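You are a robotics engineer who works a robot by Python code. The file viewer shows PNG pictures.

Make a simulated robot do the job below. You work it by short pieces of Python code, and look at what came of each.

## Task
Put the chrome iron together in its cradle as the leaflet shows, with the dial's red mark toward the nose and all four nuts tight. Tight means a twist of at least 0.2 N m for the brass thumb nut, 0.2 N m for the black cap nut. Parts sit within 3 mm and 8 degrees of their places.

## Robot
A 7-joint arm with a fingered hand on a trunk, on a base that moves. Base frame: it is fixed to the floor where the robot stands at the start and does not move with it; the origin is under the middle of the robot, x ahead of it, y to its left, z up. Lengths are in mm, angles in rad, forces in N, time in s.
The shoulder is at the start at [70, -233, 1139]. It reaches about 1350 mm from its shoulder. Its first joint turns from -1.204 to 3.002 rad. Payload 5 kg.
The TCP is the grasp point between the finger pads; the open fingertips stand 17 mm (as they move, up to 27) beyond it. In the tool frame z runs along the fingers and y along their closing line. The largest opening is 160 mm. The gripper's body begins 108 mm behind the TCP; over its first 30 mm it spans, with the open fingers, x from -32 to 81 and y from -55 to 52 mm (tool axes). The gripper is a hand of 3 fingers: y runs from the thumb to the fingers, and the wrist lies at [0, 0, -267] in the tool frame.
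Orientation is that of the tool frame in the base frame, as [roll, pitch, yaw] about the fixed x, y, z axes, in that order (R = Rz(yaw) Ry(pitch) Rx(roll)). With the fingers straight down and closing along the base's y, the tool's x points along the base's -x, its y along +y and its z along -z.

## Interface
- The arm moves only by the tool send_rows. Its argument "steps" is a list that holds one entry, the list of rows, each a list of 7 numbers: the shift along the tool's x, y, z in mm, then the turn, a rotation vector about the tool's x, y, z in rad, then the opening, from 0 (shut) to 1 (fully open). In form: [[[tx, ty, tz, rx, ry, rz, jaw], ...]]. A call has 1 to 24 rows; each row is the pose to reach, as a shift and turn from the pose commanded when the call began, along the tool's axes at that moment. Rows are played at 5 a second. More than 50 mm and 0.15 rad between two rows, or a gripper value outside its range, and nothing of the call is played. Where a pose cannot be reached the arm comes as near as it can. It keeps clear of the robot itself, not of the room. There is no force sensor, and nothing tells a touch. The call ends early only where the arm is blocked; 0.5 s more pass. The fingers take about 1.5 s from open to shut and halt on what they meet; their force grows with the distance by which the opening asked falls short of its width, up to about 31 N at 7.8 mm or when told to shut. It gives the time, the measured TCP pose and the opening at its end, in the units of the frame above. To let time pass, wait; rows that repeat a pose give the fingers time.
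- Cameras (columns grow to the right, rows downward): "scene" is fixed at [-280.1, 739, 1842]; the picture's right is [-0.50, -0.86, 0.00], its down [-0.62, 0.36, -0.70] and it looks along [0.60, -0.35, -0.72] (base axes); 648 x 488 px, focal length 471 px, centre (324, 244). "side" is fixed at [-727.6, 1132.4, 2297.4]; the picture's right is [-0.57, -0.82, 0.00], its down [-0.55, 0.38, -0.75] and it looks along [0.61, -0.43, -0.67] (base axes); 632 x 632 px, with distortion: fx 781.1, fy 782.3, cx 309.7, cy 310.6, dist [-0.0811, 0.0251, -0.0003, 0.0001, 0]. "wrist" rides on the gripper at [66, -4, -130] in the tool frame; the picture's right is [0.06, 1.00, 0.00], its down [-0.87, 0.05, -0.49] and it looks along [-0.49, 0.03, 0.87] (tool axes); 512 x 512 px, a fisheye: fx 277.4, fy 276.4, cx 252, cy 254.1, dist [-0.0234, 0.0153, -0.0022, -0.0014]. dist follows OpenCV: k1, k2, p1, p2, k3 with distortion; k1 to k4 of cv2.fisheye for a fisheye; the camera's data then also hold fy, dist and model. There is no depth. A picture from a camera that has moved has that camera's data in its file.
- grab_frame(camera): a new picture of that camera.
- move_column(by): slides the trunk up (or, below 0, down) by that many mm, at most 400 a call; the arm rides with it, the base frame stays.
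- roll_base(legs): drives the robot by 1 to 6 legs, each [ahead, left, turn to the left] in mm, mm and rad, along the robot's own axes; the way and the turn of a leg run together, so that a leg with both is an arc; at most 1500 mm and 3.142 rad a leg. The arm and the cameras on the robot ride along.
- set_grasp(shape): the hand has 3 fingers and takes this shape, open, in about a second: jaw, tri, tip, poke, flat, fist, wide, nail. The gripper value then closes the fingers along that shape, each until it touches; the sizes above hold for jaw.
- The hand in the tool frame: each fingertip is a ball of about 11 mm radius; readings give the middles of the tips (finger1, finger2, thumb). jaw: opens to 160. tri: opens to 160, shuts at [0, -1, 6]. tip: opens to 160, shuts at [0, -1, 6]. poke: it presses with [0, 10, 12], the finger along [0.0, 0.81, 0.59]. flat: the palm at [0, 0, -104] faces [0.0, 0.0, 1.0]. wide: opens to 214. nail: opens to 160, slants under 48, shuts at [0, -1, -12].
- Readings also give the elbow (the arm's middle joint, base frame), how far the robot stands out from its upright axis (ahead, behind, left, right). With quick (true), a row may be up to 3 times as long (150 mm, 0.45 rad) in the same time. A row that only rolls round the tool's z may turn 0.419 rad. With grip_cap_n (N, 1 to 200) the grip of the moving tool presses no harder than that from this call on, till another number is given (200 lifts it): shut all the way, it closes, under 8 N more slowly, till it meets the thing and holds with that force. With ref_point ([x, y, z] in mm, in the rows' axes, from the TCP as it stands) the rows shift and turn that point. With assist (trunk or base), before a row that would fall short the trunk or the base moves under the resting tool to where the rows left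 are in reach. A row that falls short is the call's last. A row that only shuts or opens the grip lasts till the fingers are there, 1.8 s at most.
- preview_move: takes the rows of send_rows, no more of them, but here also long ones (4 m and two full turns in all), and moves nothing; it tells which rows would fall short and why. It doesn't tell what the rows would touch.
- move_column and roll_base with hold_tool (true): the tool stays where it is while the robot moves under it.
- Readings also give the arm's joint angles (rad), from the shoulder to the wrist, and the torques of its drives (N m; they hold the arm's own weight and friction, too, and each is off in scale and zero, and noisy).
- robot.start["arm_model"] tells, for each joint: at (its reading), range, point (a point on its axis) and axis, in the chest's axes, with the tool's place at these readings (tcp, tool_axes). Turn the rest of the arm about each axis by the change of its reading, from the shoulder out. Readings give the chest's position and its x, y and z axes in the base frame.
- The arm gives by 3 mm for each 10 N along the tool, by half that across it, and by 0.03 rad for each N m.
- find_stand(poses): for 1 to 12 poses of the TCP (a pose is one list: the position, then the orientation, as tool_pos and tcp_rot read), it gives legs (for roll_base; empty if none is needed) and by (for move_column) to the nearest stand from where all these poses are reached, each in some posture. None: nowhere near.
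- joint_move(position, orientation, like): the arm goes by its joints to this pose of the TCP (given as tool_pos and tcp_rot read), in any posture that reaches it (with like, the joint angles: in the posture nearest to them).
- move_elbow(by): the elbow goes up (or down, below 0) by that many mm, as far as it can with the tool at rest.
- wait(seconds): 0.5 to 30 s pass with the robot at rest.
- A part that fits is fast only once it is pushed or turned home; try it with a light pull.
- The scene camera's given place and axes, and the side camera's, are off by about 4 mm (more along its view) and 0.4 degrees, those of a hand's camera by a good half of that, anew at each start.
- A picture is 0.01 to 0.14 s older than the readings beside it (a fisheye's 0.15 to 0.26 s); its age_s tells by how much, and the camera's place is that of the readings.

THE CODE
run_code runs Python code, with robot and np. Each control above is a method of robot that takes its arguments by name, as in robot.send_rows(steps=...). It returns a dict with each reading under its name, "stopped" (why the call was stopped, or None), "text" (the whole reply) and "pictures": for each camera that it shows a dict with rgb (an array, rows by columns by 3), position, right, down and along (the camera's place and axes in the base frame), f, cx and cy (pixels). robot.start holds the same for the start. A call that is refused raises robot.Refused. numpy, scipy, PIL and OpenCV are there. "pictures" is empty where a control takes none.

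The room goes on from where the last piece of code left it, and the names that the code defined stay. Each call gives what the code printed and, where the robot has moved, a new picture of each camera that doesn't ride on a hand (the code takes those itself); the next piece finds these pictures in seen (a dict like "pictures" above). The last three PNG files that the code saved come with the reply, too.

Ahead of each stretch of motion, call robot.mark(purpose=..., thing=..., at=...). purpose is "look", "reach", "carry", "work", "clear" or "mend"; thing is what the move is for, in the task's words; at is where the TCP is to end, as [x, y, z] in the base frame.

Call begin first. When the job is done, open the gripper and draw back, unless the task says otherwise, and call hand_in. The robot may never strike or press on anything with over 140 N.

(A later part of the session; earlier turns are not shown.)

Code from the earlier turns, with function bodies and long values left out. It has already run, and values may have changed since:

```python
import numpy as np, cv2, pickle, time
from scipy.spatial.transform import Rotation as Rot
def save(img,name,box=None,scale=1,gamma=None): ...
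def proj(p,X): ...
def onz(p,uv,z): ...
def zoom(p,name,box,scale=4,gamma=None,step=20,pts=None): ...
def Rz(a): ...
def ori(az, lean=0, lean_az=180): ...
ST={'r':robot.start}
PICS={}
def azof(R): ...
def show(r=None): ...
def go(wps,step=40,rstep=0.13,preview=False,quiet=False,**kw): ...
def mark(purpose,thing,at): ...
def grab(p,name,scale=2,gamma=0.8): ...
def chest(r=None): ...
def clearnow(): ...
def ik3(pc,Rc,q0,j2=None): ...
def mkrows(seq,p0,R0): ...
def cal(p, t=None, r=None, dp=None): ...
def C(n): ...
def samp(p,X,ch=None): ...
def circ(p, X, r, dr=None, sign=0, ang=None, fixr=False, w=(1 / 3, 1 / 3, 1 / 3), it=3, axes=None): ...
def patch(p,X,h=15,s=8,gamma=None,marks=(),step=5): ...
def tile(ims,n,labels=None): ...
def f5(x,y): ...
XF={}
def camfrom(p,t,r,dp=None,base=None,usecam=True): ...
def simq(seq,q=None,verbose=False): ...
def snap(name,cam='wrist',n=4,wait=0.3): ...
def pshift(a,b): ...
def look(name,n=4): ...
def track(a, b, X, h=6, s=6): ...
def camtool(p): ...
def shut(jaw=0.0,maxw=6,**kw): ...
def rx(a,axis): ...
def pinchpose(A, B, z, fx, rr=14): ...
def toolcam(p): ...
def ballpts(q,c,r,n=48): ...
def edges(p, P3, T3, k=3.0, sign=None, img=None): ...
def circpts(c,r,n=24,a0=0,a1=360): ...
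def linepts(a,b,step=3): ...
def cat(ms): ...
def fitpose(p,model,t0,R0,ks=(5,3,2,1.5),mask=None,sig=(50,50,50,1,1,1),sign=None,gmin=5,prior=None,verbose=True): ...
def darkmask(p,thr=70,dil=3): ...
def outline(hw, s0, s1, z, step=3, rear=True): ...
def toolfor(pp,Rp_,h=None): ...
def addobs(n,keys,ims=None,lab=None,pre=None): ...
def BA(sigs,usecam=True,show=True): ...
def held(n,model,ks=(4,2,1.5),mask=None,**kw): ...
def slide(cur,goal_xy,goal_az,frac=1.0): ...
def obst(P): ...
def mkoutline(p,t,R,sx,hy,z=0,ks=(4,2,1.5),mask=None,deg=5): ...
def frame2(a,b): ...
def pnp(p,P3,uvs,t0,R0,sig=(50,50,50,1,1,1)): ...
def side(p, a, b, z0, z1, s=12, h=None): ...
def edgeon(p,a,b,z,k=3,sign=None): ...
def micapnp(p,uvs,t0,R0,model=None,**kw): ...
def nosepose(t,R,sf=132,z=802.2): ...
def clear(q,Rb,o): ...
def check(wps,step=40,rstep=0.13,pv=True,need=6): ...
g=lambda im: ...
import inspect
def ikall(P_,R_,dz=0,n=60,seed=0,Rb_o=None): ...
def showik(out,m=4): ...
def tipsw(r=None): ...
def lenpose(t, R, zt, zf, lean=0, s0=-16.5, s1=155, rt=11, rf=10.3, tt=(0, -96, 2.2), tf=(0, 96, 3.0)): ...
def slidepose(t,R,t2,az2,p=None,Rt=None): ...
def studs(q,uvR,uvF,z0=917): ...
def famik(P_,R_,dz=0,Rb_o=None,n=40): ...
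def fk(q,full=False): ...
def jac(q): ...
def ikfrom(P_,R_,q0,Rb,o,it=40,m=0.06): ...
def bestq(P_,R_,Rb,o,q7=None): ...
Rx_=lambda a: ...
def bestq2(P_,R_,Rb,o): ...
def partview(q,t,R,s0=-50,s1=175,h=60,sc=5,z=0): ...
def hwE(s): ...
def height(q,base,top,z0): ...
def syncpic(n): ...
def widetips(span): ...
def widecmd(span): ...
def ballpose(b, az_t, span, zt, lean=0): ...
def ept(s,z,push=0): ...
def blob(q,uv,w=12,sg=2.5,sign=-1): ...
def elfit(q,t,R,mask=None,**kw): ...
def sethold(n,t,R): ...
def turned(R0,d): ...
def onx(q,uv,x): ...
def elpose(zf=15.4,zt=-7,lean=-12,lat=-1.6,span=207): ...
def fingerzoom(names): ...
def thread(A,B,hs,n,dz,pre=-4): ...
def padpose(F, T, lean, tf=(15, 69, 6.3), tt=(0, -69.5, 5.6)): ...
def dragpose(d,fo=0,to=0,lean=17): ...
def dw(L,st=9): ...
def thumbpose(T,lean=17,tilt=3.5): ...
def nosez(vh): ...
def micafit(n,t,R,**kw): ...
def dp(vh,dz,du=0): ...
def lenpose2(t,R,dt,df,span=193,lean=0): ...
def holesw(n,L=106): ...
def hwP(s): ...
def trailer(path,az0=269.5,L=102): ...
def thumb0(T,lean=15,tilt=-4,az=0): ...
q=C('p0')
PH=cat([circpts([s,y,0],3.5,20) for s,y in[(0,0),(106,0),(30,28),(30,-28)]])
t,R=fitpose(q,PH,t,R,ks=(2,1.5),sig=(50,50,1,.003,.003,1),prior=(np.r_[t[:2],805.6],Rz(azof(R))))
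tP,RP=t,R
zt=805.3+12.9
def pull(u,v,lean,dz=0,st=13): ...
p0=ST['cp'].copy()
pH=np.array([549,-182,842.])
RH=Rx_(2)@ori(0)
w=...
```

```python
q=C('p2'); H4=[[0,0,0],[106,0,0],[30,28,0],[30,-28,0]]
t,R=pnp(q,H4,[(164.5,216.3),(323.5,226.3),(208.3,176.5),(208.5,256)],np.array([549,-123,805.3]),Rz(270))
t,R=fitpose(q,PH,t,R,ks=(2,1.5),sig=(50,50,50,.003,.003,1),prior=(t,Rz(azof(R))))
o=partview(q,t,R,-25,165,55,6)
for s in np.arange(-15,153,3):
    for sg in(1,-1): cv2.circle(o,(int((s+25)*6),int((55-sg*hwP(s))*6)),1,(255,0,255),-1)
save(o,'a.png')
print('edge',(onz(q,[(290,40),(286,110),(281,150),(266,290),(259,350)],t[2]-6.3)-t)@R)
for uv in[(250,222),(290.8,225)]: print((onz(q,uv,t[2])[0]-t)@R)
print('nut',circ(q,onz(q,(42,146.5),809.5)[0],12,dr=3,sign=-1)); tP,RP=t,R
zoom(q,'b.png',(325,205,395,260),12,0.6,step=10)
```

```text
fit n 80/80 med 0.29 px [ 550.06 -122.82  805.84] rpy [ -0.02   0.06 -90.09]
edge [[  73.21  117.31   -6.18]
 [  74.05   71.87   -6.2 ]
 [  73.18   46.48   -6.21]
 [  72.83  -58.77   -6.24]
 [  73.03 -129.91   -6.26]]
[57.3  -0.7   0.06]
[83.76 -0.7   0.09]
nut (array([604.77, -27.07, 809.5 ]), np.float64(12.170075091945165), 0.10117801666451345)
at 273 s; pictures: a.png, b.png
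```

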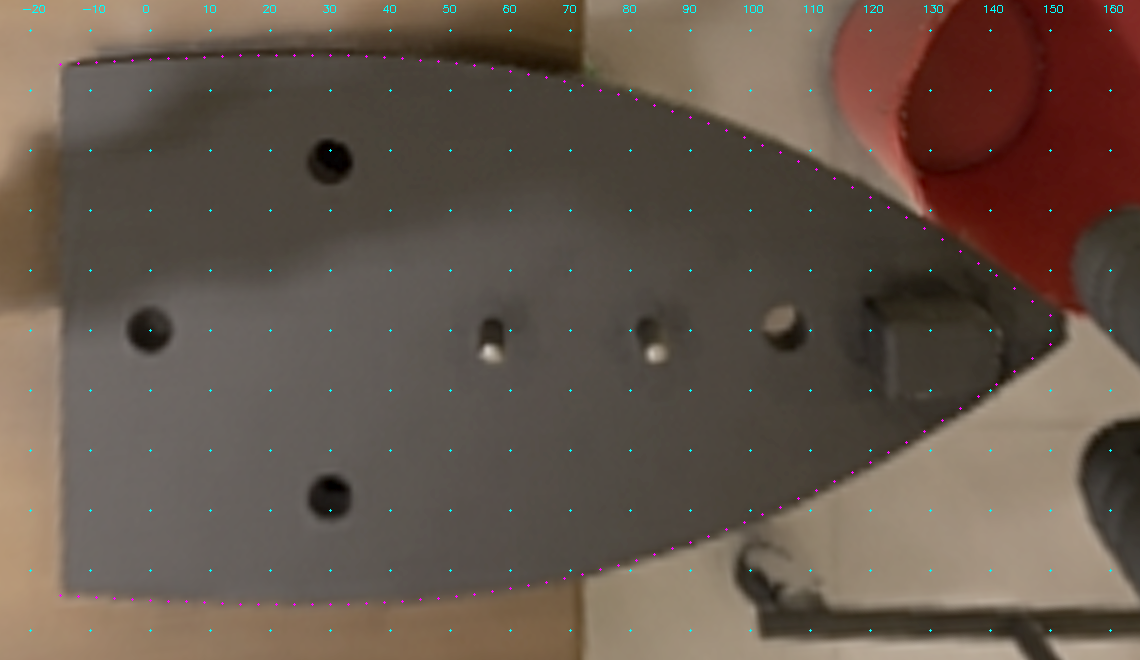

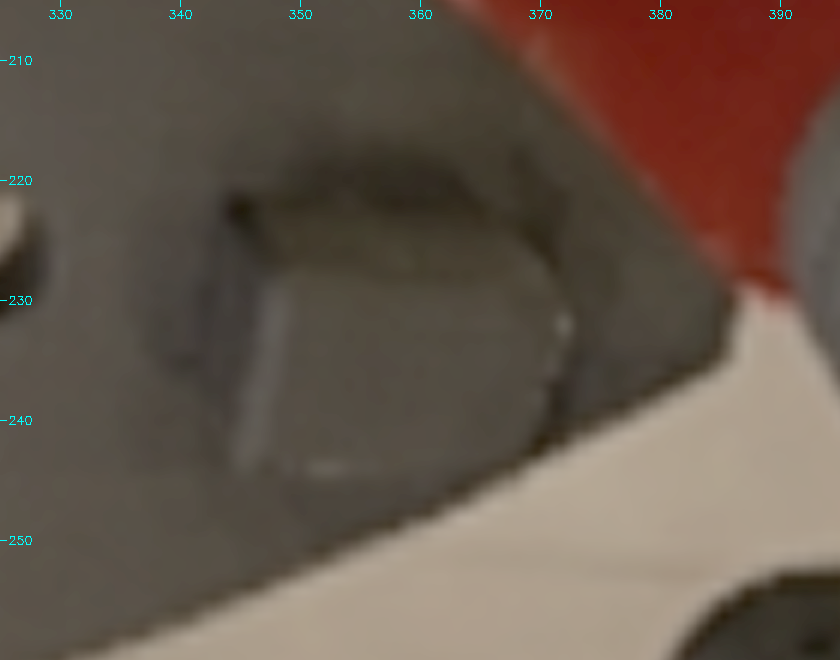

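```python
def widecmd(span): return float(np.interp(span,[22,183,200,211.7,231,239],[0,0.75,0.835,0.885,0.97,1.0]))
PM=cat([outline(lambda s:hwP(np.asarray(s)-1.0),-14.7,152.8,0),PH])
syncpic('p2'); tP,RP=fitpose(C('p2'),PM,tP,RP,ks=(2,1.5),sig=(50,50,50,.003,.003,1),prior=(tP,Rz(azof(RP))))
def seesaw(phi,t=None,R=None,sf=73.0):
    t=tP if t is None else t; R=RP if R is None else R
    Q=R@Rot.from_euler('y',phi,degrees=True).as_matrix(); f=np.array([sf,0,-6.2]); return t+R@f-Q@f,Q
def platepose(phi,zf,span,up=0,ds=1.0):
    t,R=seesaw(phi); a=t+R@[135.8+11.7+ds,0,11.7]+[0,0,up]
    tt,tf=widetips(span); L=np.linalg.norm(tf-tt); hz=np.sqrt(L*L-(zf-a[2])**2); d=np.r_[RP[:2,0],0]; d/=np.linalg.norm(d); b=a-d*hz; b[2]=zf
    return ballpose(b,azof(RP),span,a[2])
pH,RH=platepose(0,826,180,up=10); print(pH,azof(RH),RH[:,2])
p0=ST['cp'].copy(); go([(p0+[-1,0,4],ori(0),widecmd(184))],quiet=True)
Rs=[(ST['cp'].copy(),ori(a),None) for a in np.linspace(360,180,9)[1:]]
mark('reach','pressure plate',pH)
go(Rs+[(pH,RH,widecmd(180))],rstep=0.41,step=10); p=look('p3'); grab(p,'a.png',2,0.7)
t,R=fitpose(C('p3'),PM,tP,RP,ks=(5,3,2,1.5),mask=darkmask(p,45),sig=(50,50,50,.003,.003,1),prior=(tP,Rz(azof(RP)))); print(((tipsw()-t)@R).round(1),ST['r']['fingertips'])
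```

```text
fit n 214/218 med 0.26 px [ 550.74 -123.14  807.17] rpy [  0.01  -0.17 -89.92]
[ 550.81 -181.04  832.66] 180.07618467467736 [ 0.   -0.02 -1.  ]
t 276.6 p [ 548.99 -180.76  834.  ] az 180.03 z [-0.003, -0.018, -1.0] open 157.0 stop None
   q [0.592, 2.272, -1.881, 1.887, -0.372, 0.257, 0.897] elb [ 325. -183. 1570.] chest z 1297.3 tq [-14.05, 39.39, 5.83, -6.65, 0.04, -0.02, 0.09]
   meas-cmd [-1.83  0.28  1.34] [-0.09  0.17 -0.04]
   fit n 63/218 med 0.20 px [ 547.03 -123.31  809.88] rpy [  0.04  -0.08 -90.29]
[[-32.2 -13.1  16.6]
 [-31.6  15.8  16.2]
 [148.2   2.7  20.3]] [[14.8, 89.7, 6.0], [-14.1, 89.0, 6.3], [0.0, -90.8, 5.2]]
at 277 s; pictures: scene, side, a.png
```

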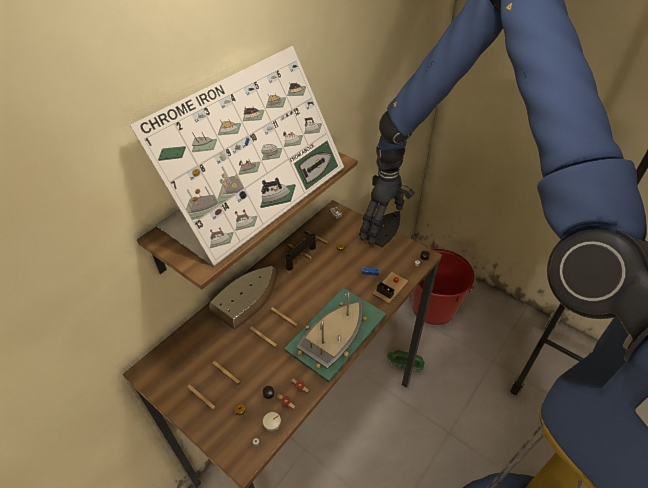

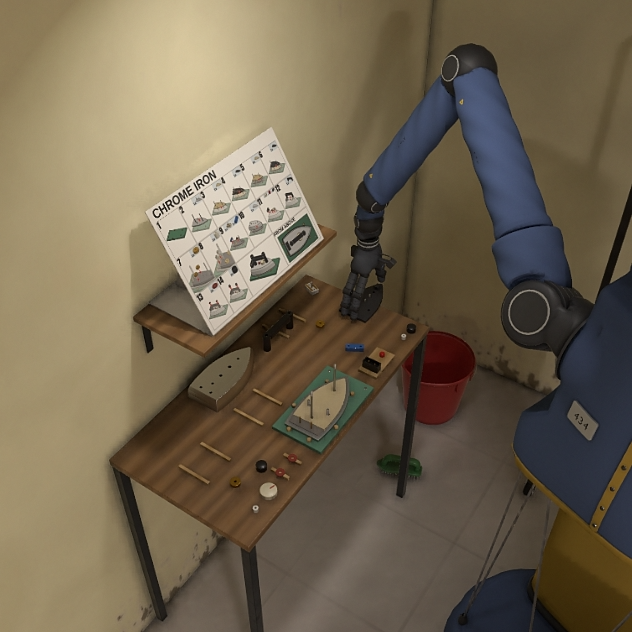

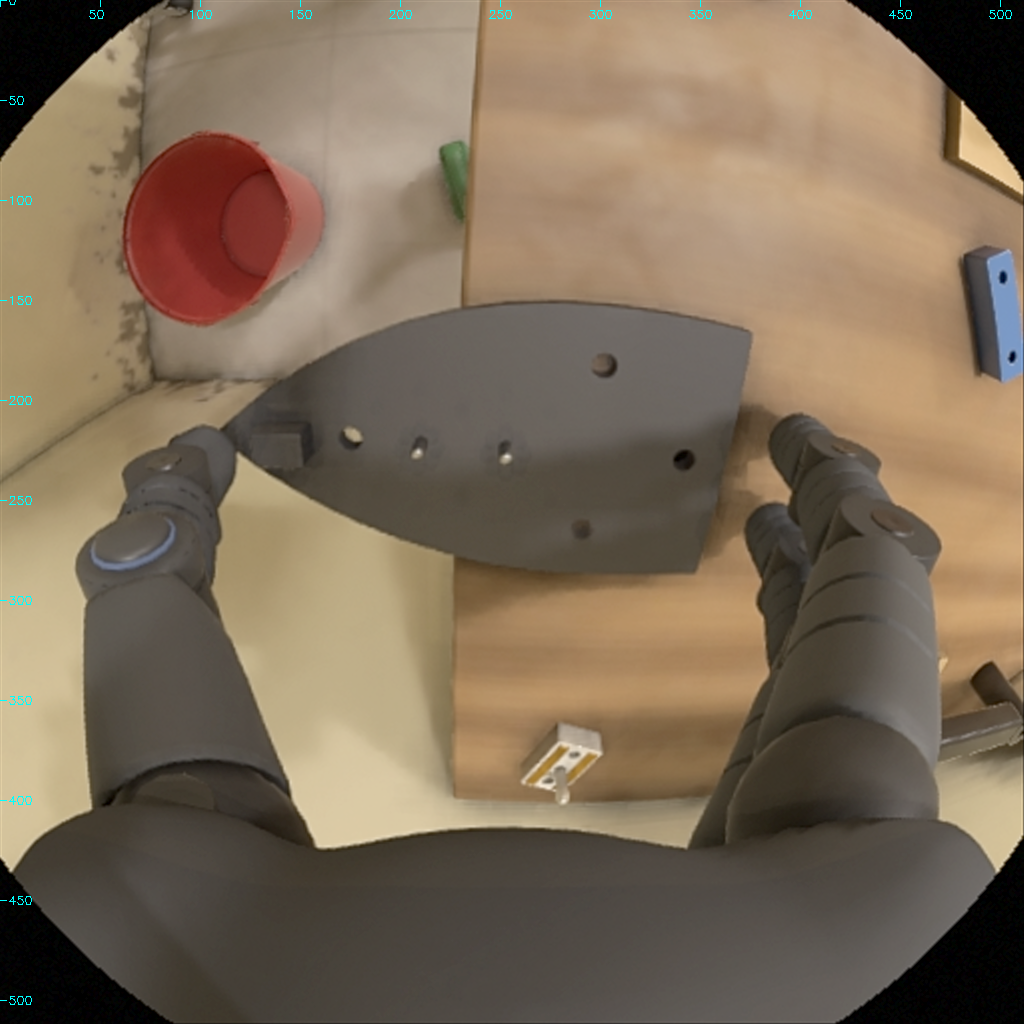

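```python
import inspect, time
import os
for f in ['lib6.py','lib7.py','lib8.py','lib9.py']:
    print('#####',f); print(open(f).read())
print(list(PICS.keys()))
print(PH, tP, Rot.from_matrix(RP).as_euler('xyz',degrees=True))
```

```text
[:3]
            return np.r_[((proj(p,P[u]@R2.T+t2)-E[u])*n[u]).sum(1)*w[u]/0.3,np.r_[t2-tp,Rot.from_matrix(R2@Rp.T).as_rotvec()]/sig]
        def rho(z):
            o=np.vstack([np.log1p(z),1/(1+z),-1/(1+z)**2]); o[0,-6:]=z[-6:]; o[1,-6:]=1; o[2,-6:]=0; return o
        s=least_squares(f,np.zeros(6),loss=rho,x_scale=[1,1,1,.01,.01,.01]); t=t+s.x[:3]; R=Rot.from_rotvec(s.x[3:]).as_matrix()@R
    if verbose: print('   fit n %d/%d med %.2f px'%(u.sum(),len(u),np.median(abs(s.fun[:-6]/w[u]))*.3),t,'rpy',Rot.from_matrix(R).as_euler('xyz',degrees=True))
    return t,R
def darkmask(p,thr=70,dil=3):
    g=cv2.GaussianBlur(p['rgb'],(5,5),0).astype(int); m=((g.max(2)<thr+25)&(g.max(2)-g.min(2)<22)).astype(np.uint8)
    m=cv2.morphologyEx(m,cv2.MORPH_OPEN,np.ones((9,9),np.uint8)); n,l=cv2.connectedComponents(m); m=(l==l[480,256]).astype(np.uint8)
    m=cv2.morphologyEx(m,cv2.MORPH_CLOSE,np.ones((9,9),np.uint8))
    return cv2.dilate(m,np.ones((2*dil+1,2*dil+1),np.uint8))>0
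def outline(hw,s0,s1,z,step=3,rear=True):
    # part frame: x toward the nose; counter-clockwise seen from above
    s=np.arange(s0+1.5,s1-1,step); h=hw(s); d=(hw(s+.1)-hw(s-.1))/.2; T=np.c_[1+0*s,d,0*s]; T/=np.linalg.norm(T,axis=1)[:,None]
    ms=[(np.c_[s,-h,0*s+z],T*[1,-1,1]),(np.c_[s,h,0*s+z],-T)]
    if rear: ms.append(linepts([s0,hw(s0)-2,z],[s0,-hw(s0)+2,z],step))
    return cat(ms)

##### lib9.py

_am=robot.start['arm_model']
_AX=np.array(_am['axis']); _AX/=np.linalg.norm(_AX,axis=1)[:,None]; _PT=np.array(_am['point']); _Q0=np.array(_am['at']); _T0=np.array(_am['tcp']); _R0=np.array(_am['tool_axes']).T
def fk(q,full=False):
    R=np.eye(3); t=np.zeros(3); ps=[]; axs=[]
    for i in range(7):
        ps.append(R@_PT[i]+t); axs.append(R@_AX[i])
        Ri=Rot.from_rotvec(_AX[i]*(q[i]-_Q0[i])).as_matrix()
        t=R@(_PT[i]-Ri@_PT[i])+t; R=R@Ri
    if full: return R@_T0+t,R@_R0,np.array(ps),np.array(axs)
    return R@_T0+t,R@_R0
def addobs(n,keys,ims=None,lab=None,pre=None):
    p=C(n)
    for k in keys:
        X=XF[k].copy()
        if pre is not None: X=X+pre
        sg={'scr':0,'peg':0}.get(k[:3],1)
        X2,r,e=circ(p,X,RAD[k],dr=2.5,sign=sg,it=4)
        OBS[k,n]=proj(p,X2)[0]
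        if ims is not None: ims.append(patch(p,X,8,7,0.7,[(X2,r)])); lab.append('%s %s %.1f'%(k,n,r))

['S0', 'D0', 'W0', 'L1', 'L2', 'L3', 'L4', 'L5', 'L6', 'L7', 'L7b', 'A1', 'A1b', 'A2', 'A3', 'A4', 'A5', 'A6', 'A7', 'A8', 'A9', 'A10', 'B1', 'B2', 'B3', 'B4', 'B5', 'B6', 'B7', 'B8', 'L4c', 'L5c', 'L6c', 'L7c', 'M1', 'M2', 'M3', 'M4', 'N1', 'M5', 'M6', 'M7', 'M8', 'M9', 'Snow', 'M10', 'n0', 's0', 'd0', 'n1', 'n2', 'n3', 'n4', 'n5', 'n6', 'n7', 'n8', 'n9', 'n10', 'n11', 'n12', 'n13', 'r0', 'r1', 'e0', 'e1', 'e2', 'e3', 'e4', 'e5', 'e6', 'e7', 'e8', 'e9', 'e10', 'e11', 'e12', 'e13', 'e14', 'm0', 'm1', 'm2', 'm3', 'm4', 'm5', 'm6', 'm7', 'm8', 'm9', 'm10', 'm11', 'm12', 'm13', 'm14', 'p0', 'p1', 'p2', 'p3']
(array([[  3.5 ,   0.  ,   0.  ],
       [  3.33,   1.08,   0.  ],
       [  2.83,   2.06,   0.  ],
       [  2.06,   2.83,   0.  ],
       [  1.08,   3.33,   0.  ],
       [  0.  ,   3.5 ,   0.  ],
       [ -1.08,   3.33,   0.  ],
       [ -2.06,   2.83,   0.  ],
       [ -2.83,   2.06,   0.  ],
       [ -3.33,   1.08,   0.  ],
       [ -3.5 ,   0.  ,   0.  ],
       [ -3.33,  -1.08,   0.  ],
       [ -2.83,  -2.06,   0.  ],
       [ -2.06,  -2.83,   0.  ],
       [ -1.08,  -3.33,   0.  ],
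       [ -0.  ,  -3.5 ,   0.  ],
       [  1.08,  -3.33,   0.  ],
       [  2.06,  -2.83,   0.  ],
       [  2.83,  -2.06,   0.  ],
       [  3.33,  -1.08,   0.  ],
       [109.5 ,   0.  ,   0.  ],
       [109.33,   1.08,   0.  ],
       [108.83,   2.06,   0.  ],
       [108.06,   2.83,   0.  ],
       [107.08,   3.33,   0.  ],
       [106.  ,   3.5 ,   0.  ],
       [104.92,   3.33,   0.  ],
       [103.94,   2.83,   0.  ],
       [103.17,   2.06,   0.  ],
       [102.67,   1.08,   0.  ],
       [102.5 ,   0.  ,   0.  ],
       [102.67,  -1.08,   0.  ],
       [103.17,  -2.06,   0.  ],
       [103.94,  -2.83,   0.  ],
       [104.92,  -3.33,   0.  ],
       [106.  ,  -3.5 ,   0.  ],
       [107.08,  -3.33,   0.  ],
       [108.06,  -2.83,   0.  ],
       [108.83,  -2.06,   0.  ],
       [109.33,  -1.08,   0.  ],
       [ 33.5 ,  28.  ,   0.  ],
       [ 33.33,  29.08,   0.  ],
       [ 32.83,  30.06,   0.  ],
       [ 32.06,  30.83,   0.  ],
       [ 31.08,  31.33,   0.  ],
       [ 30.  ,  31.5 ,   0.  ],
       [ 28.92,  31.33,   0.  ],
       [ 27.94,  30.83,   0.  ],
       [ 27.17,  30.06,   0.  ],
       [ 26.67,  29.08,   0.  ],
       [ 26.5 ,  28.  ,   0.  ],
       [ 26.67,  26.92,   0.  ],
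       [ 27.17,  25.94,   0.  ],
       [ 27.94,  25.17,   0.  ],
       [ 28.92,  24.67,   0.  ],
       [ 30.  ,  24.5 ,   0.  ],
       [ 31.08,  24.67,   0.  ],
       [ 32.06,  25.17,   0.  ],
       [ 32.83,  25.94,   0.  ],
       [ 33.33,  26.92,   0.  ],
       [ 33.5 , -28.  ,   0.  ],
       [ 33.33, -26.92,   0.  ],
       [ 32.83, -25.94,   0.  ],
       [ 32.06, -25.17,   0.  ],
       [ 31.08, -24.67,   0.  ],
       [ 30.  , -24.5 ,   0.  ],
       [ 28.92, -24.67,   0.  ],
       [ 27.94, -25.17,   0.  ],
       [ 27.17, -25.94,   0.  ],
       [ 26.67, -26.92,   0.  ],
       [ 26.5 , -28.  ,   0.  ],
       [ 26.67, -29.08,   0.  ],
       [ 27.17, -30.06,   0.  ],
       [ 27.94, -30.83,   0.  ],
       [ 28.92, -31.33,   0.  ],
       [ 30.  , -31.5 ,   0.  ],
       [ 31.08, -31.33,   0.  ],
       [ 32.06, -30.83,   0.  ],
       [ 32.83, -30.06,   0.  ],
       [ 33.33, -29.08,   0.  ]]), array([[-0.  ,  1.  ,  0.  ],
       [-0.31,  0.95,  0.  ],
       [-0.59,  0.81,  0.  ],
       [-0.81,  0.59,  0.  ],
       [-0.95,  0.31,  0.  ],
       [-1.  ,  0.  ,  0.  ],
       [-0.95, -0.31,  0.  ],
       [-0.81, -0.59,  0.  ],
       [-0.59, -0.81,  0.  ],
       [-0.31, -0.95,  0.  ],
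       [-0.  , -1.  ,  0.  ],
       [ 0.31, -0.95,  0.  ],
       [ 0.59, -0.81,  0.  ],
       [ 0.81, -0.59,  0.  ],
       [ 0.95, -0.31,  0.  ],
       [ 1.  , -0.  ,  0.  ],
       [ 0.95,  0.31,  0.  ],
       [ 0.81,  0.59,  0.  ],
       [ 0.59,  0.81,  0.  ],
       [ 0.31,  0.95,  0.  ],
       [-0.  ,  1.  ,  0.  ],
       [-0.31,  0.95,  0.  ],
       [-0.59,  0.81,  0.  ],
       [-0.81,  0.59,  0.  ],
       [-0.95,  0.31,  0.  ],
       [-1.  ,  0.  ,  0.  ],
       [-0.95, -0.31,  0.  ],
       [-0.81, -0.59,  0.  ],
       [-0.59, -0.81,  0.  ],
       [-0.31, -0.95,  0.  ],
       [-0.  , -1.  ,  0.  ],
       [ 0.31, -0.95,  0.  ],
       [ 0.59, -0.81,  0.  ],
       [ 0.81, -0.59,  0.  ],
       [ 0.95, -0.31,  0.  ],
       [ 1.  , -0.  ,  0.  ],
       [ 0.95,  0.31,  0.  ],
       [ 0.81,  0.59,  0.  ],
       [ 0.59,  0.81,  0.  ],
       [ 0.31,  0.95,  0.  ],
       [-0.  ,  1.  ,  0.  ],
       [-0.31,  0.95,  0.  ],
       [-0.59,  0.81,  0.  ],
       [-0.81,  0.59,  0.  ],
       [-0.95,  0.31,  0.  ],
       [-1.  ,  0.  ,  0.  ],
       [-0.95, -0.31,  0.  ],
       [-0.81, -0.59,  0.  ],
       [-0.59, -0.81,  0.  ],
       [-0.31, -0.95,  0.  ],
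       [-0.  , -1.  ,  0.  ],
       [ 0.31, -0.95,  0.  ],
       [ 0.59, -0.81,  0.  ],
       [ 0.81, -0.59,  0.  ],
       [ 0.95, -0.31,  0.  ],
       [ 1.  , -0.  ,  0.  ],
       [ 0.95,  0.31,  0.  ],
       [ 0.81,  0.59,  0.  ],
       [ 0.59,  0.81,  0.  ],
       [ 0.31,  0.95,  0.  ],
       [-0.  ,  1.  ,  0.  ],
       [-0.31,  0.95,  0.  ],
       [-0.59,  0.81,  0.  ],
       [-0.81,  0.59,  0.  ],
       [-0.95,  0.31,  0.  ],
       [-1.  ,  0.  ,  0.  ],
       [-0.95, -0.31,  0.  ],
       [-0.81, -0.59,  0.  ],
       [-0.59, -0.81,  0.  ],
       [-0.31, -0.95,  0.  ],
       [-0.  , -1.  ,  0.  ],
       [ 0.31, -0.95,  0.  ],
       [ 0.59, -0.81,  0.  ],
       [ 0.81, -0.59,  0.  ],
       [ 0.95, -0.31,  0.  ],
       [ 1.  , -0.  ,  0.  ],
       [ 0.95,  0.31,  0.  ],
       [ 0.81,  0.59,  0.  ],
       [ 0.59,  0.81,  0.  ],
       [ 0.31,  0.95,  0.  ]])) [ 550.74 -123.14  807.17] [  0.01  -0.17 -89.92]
at 277 s; pictures: none, as the robot has not moved
```

```python
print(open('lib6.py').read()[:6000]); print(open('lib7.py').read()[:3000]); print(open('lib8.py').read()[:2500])
grab(PICS['p3'],'a.png',2,0.7)
print([f for f in os.listdir('.') if f.endswith('.png')])
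```

```text
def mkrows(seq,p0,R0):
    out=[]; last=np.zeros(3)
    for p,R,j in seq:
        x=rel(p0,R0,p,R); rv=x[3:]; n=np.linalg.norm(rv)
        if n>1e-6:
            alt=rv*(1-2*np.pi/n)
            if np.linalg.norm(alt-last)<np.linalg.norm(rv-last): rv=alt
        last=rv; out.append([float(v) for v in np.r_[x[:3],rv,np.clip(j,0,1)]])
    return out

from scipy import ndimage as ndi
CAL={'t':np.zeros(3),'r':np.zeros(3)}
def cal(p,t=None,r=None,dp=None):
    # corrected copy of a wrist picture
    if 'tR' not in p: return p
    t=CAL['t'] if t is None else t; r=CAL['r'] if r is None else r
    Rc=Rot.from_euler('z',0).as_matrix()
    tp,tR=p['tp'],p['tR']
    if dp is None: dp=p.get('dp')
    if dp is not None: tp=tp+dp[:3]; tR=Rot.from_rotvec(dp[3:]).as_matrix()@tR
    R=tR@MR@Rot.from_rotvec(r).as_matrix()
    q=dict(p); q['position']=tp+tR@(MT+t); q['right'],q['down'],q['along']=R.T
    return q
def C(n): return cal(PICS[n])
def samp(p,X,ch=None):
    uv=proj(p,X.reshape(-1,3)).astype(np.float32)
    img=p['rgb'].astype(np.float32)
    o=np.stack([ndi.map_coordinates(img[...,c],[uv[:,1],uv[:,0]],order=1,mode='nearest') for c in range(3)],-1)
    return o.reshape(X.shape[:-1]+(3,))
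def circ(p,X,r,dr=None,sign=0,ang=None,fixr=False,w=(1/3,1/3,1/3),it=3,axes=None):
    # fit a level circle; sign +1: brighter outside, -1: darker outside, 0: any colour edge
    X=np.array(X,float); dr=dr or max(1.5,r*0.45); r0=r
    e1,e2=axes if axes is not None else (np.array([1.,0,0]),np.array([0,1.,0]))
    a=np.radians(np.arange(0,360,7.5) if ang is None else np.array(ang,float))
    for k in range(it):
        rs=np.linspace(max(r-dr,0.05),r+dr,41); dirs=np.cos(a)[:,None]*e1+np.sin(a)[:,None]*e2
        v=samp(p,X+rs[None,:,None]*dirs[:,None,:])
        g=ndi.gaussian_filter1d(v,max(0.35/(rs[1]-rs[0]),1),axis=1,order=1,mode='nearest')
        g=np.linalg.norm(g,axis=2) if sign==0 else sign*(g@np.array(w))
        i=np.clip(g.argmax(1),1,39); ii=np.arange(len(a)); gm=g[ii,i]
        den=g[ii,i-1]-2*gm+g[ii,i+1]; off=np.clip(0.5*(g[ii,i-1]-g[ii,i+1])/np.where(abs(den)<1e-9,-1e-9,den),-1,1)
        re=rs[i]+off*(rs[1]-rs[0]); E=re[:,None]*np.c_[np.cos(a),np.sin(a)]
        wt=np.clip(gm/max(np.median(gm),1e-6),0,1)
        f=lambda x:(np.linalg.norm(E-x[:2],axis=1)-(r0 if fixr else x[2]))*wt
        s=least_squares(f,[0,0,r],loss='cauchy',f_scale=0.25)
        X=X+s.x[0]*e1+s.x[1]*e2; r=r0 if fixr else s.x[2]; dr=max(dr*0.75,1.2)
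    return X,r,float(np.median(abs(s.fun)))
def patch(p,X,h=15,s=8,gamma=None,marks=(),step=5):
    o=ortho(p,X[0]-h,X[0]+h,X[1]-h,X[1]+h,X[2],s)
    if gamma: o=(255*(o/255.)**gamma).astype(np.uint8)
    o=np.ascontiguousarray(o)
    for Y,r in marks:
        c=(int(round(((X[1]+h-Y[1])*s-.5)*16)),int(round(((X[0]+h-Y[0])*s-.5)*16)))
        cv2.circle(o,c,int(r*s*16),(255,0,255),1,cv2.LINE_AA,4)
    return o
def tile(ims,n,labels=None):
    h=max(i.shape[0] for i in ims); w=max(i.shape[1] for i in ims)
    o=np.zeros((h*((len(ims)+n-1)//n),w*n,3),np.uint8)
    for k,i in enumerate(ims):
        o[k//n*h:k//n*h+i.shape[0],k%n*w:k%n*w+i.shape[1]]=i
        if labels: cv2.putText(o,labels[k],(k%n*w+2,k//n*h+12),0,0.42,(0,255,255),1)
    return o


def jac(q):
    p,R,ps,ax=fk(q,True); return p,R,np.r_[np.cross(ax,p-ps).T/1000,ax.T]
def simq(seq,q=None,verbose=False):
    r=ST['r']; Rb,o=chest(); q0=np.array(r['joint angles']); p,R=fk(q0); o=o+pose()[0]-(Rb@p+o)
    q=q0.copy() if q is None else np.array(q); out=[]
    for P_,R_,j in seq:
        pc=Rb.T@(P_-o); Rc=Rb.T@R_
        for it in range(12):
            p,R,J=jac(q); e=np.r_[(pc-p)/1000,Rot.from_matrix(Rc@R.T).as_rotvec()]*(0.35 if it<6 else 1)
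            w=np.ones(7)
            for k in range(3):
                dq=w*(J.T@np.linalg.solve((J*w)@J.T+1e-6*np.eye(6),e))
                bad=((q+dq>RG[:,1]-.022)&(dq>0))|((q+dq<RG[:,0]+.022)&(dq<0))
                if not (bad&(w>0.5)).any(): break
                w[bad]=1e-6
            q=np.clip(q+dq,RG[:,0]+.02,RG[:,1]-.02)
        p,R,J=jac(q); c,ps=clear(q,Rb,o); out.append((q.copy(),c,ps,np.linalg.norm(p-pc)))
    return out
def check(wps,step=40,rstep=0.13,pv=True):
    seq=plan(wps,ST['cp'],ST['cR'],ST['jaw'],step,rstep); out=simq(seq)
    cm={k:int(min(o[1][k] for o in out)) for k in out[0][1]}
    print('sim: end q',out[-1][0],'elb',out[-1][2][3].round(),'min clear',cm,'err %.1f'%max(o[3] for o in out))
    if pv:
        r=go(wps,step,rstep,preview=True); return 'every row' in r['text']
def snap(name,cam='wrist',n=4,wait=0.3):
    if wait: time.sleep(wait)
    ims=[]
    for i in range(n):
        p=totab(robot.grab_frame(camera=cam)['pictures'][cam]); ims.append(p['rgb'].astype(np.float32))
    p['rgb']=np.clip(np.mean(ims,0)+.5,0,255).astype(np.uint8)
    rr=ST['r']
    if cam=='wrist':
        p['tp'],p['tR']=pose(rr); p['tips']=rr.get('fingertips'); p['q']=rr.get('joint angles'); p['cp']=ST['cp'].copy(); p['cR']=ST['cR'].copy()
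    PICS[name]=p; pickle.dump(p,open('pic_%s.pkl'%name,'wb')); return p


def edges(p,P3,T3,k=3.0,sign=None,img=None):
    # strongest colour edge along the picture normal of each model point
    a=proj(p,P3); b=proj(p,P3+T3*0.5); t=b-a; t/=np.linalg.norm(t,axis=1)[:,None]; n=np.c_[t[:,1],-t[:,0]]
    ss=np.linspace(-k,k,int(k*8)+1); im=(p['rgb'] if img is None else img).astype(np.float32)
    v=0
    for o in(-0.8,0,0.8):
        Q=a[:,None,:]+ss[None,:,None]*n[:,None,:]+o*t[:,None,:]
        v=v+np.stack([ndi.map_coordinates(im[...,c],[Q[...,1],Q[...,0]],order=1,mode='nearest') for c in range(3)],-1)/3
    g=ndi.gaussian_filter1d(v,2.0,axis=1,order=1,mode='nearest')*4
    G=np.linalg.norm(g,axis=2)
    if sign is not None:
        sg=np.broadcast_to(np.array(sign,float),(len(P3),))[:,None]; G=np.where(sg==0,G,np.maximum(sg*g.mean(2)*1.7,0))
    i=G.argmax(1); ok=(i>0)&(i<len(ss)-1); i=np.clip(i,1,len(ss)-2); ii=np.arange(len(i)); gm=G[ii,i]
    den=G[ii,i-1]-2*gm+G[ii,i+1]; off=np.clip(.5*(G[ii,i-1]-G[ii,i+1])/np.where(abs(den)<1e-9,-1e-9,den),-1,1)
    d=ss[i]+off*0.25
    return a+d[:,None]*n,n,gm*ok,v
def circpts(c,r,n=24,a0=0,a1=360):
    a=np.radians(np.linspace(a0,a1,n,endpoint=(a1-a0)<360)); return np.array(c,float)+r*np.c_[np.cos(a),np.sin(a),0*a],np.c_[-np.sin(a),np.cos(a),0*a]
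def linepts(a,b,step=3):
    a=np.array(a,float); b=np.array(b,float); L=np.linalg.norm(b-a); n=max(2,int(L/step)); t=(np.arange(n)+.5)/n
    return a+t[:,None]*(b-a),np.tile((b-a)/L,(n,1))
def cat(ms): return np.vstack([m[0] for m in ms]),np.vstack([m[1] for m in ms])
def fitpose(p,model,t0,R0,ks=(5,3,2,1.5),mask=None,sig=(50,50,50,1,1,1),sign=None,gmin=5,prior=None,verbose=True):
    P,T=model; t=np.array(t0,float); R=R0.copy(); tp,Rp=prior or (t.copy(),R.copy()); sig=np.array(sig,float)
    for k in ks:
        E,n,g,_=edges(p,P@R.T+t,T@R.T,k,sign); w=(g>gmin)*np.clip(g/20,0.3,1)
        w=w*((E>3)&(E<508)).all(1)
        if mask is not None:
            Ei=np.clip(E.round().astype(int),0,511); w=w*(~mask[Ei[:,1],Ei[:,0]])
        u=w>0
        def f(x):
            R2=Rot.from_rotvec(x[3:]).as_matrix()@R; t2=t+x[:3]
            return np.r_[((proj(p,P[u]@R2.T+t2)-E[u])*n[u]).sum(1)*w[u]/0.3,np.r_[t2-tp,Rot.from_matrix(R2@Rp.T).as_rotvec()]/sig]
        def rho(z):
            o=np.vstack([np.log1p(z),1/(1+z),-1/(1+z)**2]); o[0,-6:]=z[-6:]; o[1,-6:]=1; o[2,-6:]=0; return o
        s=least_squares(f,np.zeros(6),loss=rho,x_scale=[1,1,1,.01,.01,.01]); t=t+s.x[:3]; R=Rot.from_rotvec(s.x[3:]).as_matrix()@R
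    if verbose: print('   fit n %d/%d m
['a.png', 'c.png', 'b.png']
at 277 s; pictures: a.png
```

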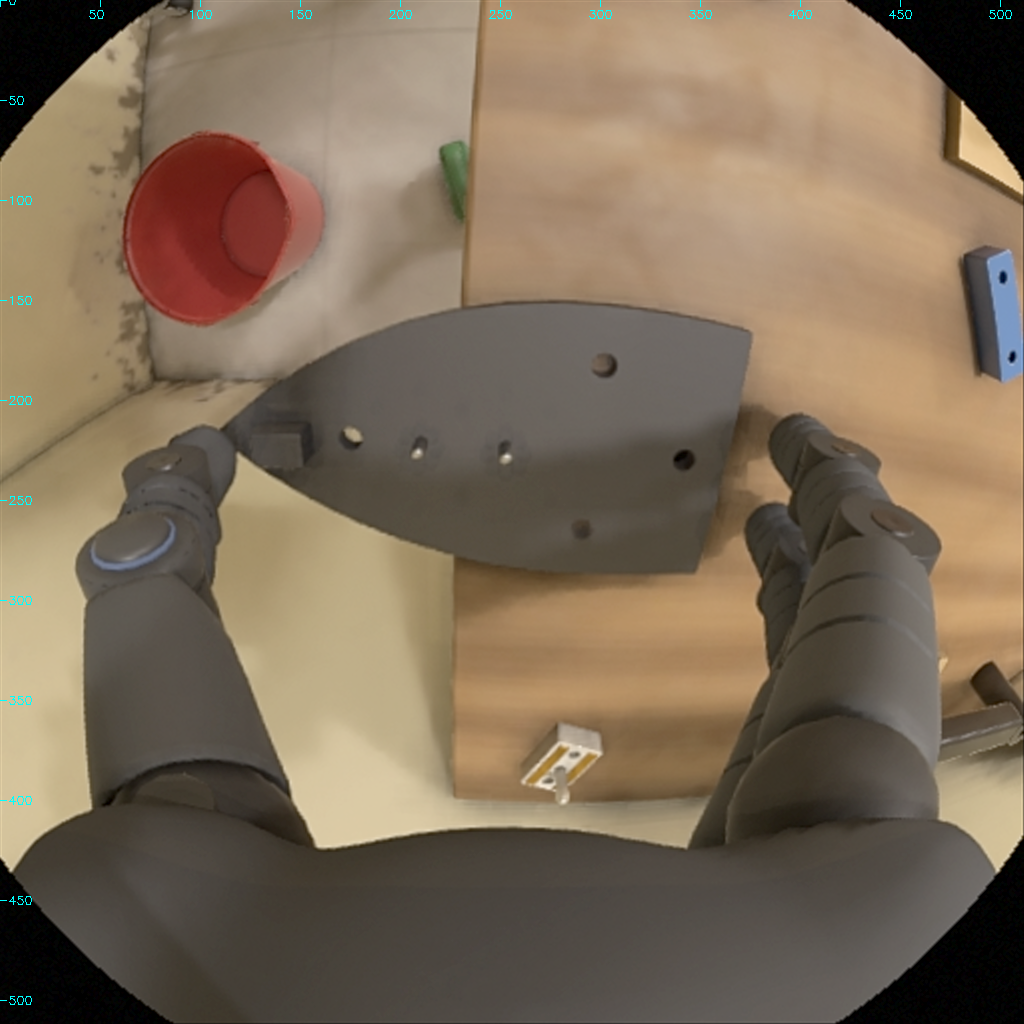

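```python
q=C('p3')
P4=[[0,0,0],[106,0,0],[30,28,0],[30,-28,0]]
t,R=pnp(q,P4,[(341.5,230),(176,218.5),(291,264),(302,182.5)],np.array([550.7,-123.1,805.8]),RP,sig=(50,50,1,.01,.01,1))
print(t,Rot.from_matrix(R).as_euler('xyz',degrees=True))
t,R=fitpose(q,cat([PM,PH]) if len(PM[0])<200 else PM,t,R,ks=(3,2,1.5),sig=(50,50,50,1,1,1))
print(len(PM[0]))
zoom(q,'a.png',(80,130,440,310),3,0.7,pts=proj(q,PM[0]@R.T+t))
print('tool',PICS['p3']['tp'],Rot.from_matrix(PICS['p3']['tR']).as_euler('xyz',degrees=True),'cmd',ST['cp'],Rot.from_matrix(ST['cR']).as_euler('xyz',degrees=True))
print(tipsw())
print((tipsw()-t)@R)
show()
```

```text
[ 548.76 -121.98  805.74] [  0.08  -0.   -90.21]
   fit n 215/218 med 0.26 px [ 547.29 -122.45  808.31] rpy [  0.65  -0.56 -90.2 ]
218
tool [ 548.93 -180.63  834.  ] [-178.99   -0.17 -179.97] cmd [ 550.81 -181.04  832.66] [-179.08    0.   -179.92]
[[ 534.05  -91.06  826.47]
 [ 562.95  -91.75  826.09]
 [ 548.97 -271.51  830.4 ]]
[[-31.16 -13.14  18.61]
 [-30.58  15.76  17.91]
 [149.26   2.44  20.6 ]]
t 277.1 p [ 548.93 -180.63  834.  ] az 180.03 z [-0.003, -0.018, -1.0] open 157.0 stop None
   q [0.592, 2.272, -1.881, 1.887, -0.372, 0.257, 0.897] elb [ 325. -183. 1570.] chest z 1297.3 tq [-14.14, 40.45, 6.2, -6.51, -0.1, -0.05, 0.24]
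at 277 s; pictures: a.png
```

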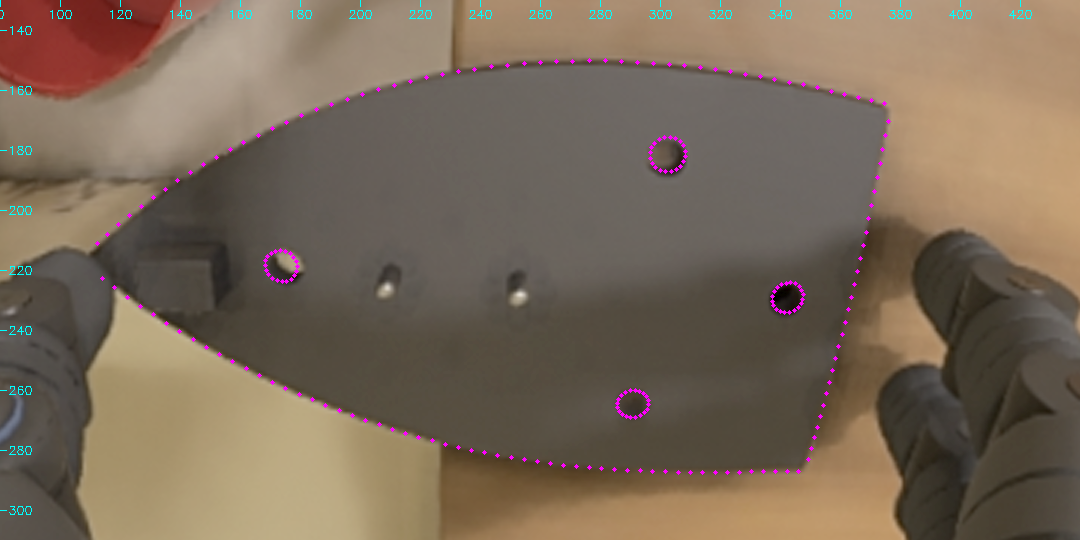

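```python
t,R=fitpose(q,PM,np.array([548.76,-121.98,806.0]),Rz(-90.2),ks=(3,2,1.5),sig=(50,50,0.1,.001,.001,1))
tP=t.copy(); tP[2]=805.8; RP=Rz(azof(R)); print(tP,azof(RP))
syncpic('p3')
w=[]
for phi in(0,3,6,9):
    p_,R_=platepose(phi,811.5+(3 if phi==0 else (1.5 if phi==3 else 0)),180); w.append((p_,R_,None,3)); print(phi,p_,Rot.from_matrix(R_).as_euler('xyz',degrees=True))
    tt,tf=widetips(180); a=p_+R_@tt; b=p_+R_@tf; t_,Q=seesaw(phi); print('    thumb',(a-t_)@Q,'fing',(b-t_)@Q)
check(w)
```

```text
fit n 213/218 med 0.40 px [ 548.6  -122.16  806.61] rpy [  0.1   -0.18 -90.16]
[ 548.6  -122.16  805.8 ] 269.8384578616036
0 [ 548.44 -180.1   821.01] [-179.18    0.    179.84]
    thumb [148.5  -0.   11.7] fing [-31.48  -0.     8.7 ]
3 [ 548.44 -180.99  818.28] [-179.96    0.    179.84]
    thumb [148.5   0.   11.7] fing [-31.23   0.     1.76]
6 [ 548.44 -181.69  815.53] [179.24   0.   179.84]
    thumb [148.5   0.   11.7] fing [-30.71  -0.    -5.13]
9 [ 548.43 -182.26  813.52] [177.95   0.   179.84]
    thumb [148.5  -0.   11.7] fing [-30.13  -0.   -10.49]
sim: end q [ 0.64  2.25 -1.94  1.86 -0.32  0.28  0.88] elb [ 328. -201. 1546.] min clear {'wrist': 94, 'j5': 81, 'fore': 77, 'hand': 104, 'rack': 470} err 0.0
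8 rows: every row is in reach
at 277 s; pictures: scene, side
```

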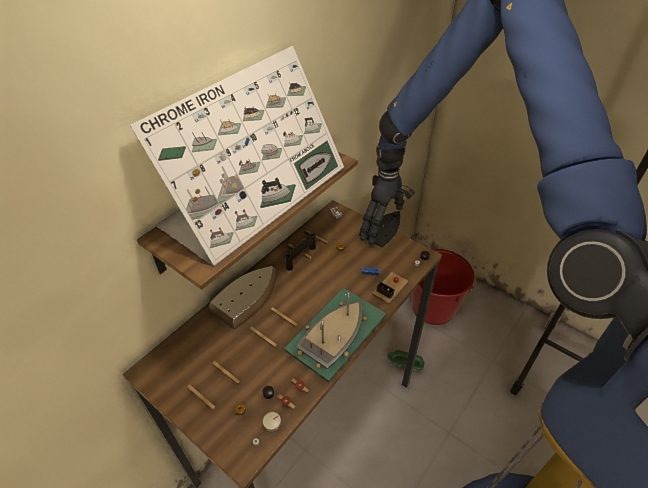

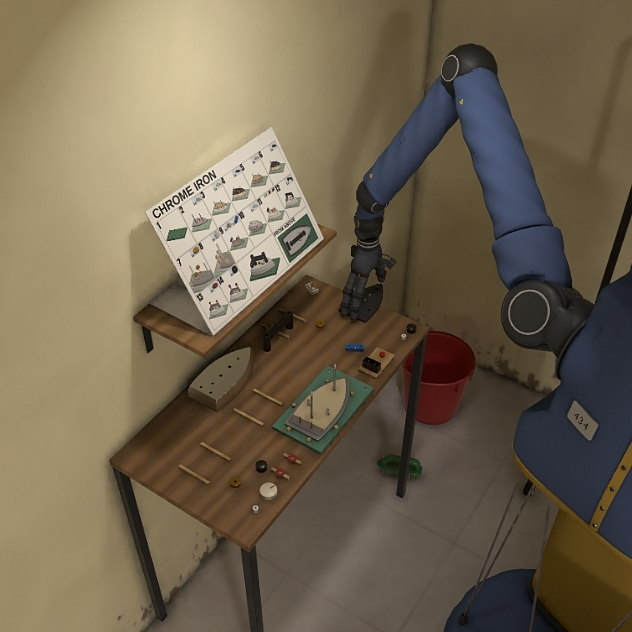

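```python
mark('reach','pressure plate',w[-1][0])
w[0]=(w[0][0],w[0][1],None,5)
go(w)
look('p4'); q=C('p4')
t_,Q=seesaw(9)
t,R=fitpose(q,PM,t_,Q,ks=(6,4,2,1.5))
print('expected',t_,Rot.from_matrix(Q).as_euler('xyz',degrees=True))
print((tipsw()-t)@R); print(tipsw())
zoom(q,'a.png',(60,110,460,330),2.6,0.7,pts=proj(q,PM[0]@R.T+t))
```

```text
t 278.9 p [ 550.33 -183.1   812.5 ] az 179.58 z [0.005, 0.037, -0.999] open 157.8 stop None
   q [0.641, 2.257, -1.948, 1.859, -0.312, 0.276, 0.885] elb [ 322. -196. 1555.] chest z 1297.3 tq [-14.88, 37.65, 5.92, -6.4, 0.37, 0.01, 0.17]
   meas-cmd [ 1.89 -0.84 -1.02] [ 0.04 -0.29 -0.26]
   fit n 210/218 med 0.35 px [ 548.71 -125.37  819.25] rpy [  0.72  10.16 -89.94]
expected [ 548.6  -124.03  817.14] [  0.     9.   -90.16]
[[-29.35 -12.71 -14.69]
 [-29.43  16.69 -15.3 ]
 [148.57   1.17  11.01]]
[[ 536.15  -93.87  809.82]
 [ 565.56  -93.72  809.59]
 [ 549.89 -273.55  803.89]]
at 279 s; pictures: scene, side, a.png
```

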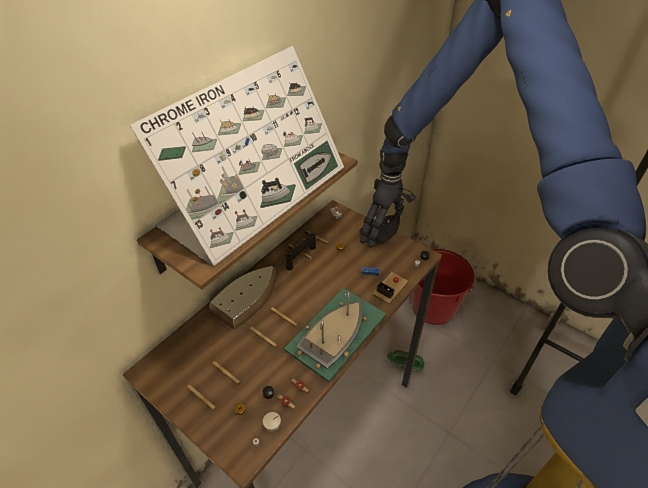

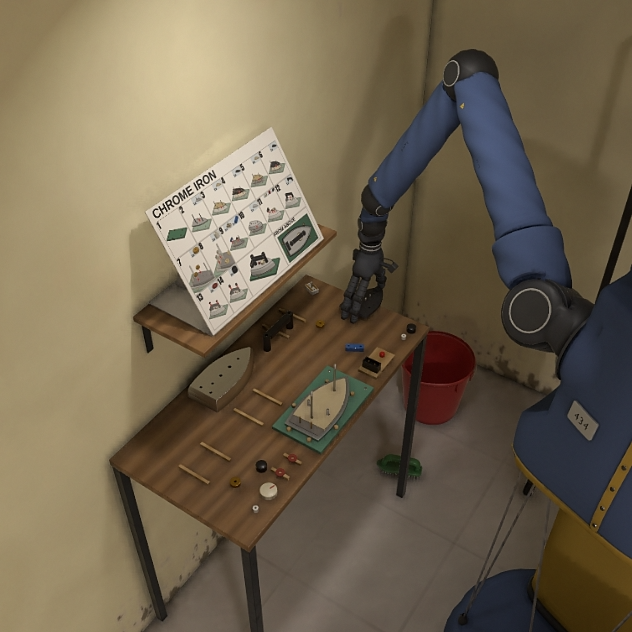

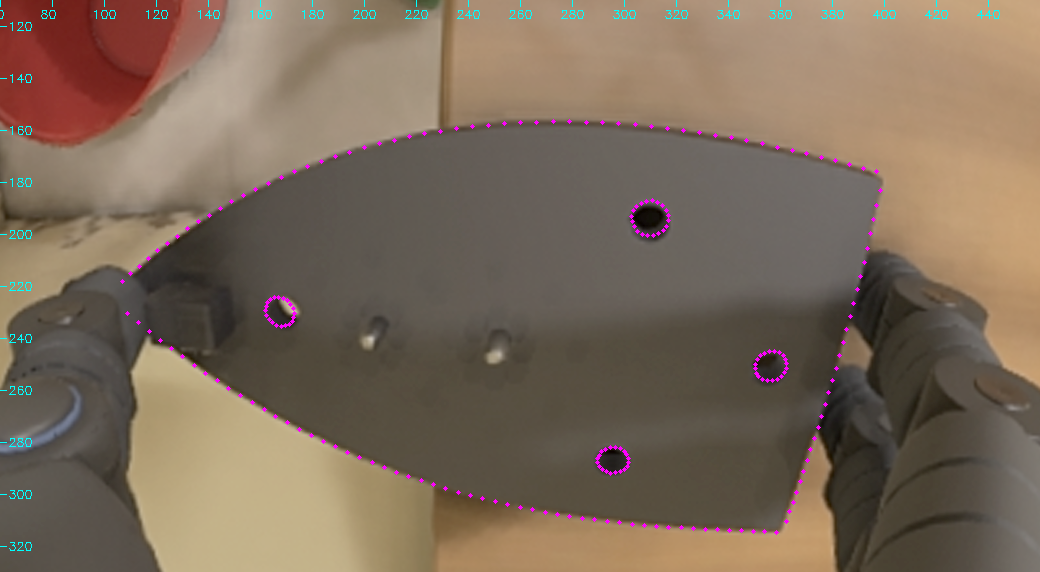

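```python
a=tipsw()[2]
dR=Rot.from_euler('x',2.3/180).as_matrix()   # +v side goes up
p0=ST['cp'].copy(); p1=a+dR@(p0-a)+[-0.7,-1.0,0.2]; R1=dR@ST['cR']
print(p1-p0)
go([(p1,R1,None)],quiet=True)
shut(widecmd(160),grip_cap_n=7)
look('p5'); q=C('p5')
t,R=fitpose(q,PM,t,R,ks=(6,4,2,1.5))
print((tipsw()-t)@R); print(tipsw())
sethold('p5',t,R)
zoom(q,'a.png',(60,110,460,330),2.6,0.7,pts=proj(q,PM[0]@R.T+t))
```

```text
[-0.7  -1.13  1.37]
   shut [147.5, 147.6] [[14.6, 82.7, 6.3], [-15.1, 82.6, 5.9], [-0.4, -87.8, 4.9]] tq [-15.59, 37.65, 5.85, -5.69, 0.24, 0.18, 0.12]
   fit n 207/218 med 0.31 px [ 548.02 -125.64  818.68] rpy [  1.01   9.64 -90.15]
[[-22.55 -13.85 -11.39]
 [-22.48  15.85 -11.32]
 [146.51   1.28  10.68]]
[[ 534.43 -101.42  810.99]
 [ 564.13 -101.67  811.56]
 [ 548.72 -271.87  804.71]]
hold [ 0.87 58.91 -2.4 ] [-179.34   -7.02  -90.04]
at 282 s; pictures: scene, side, a.png
```

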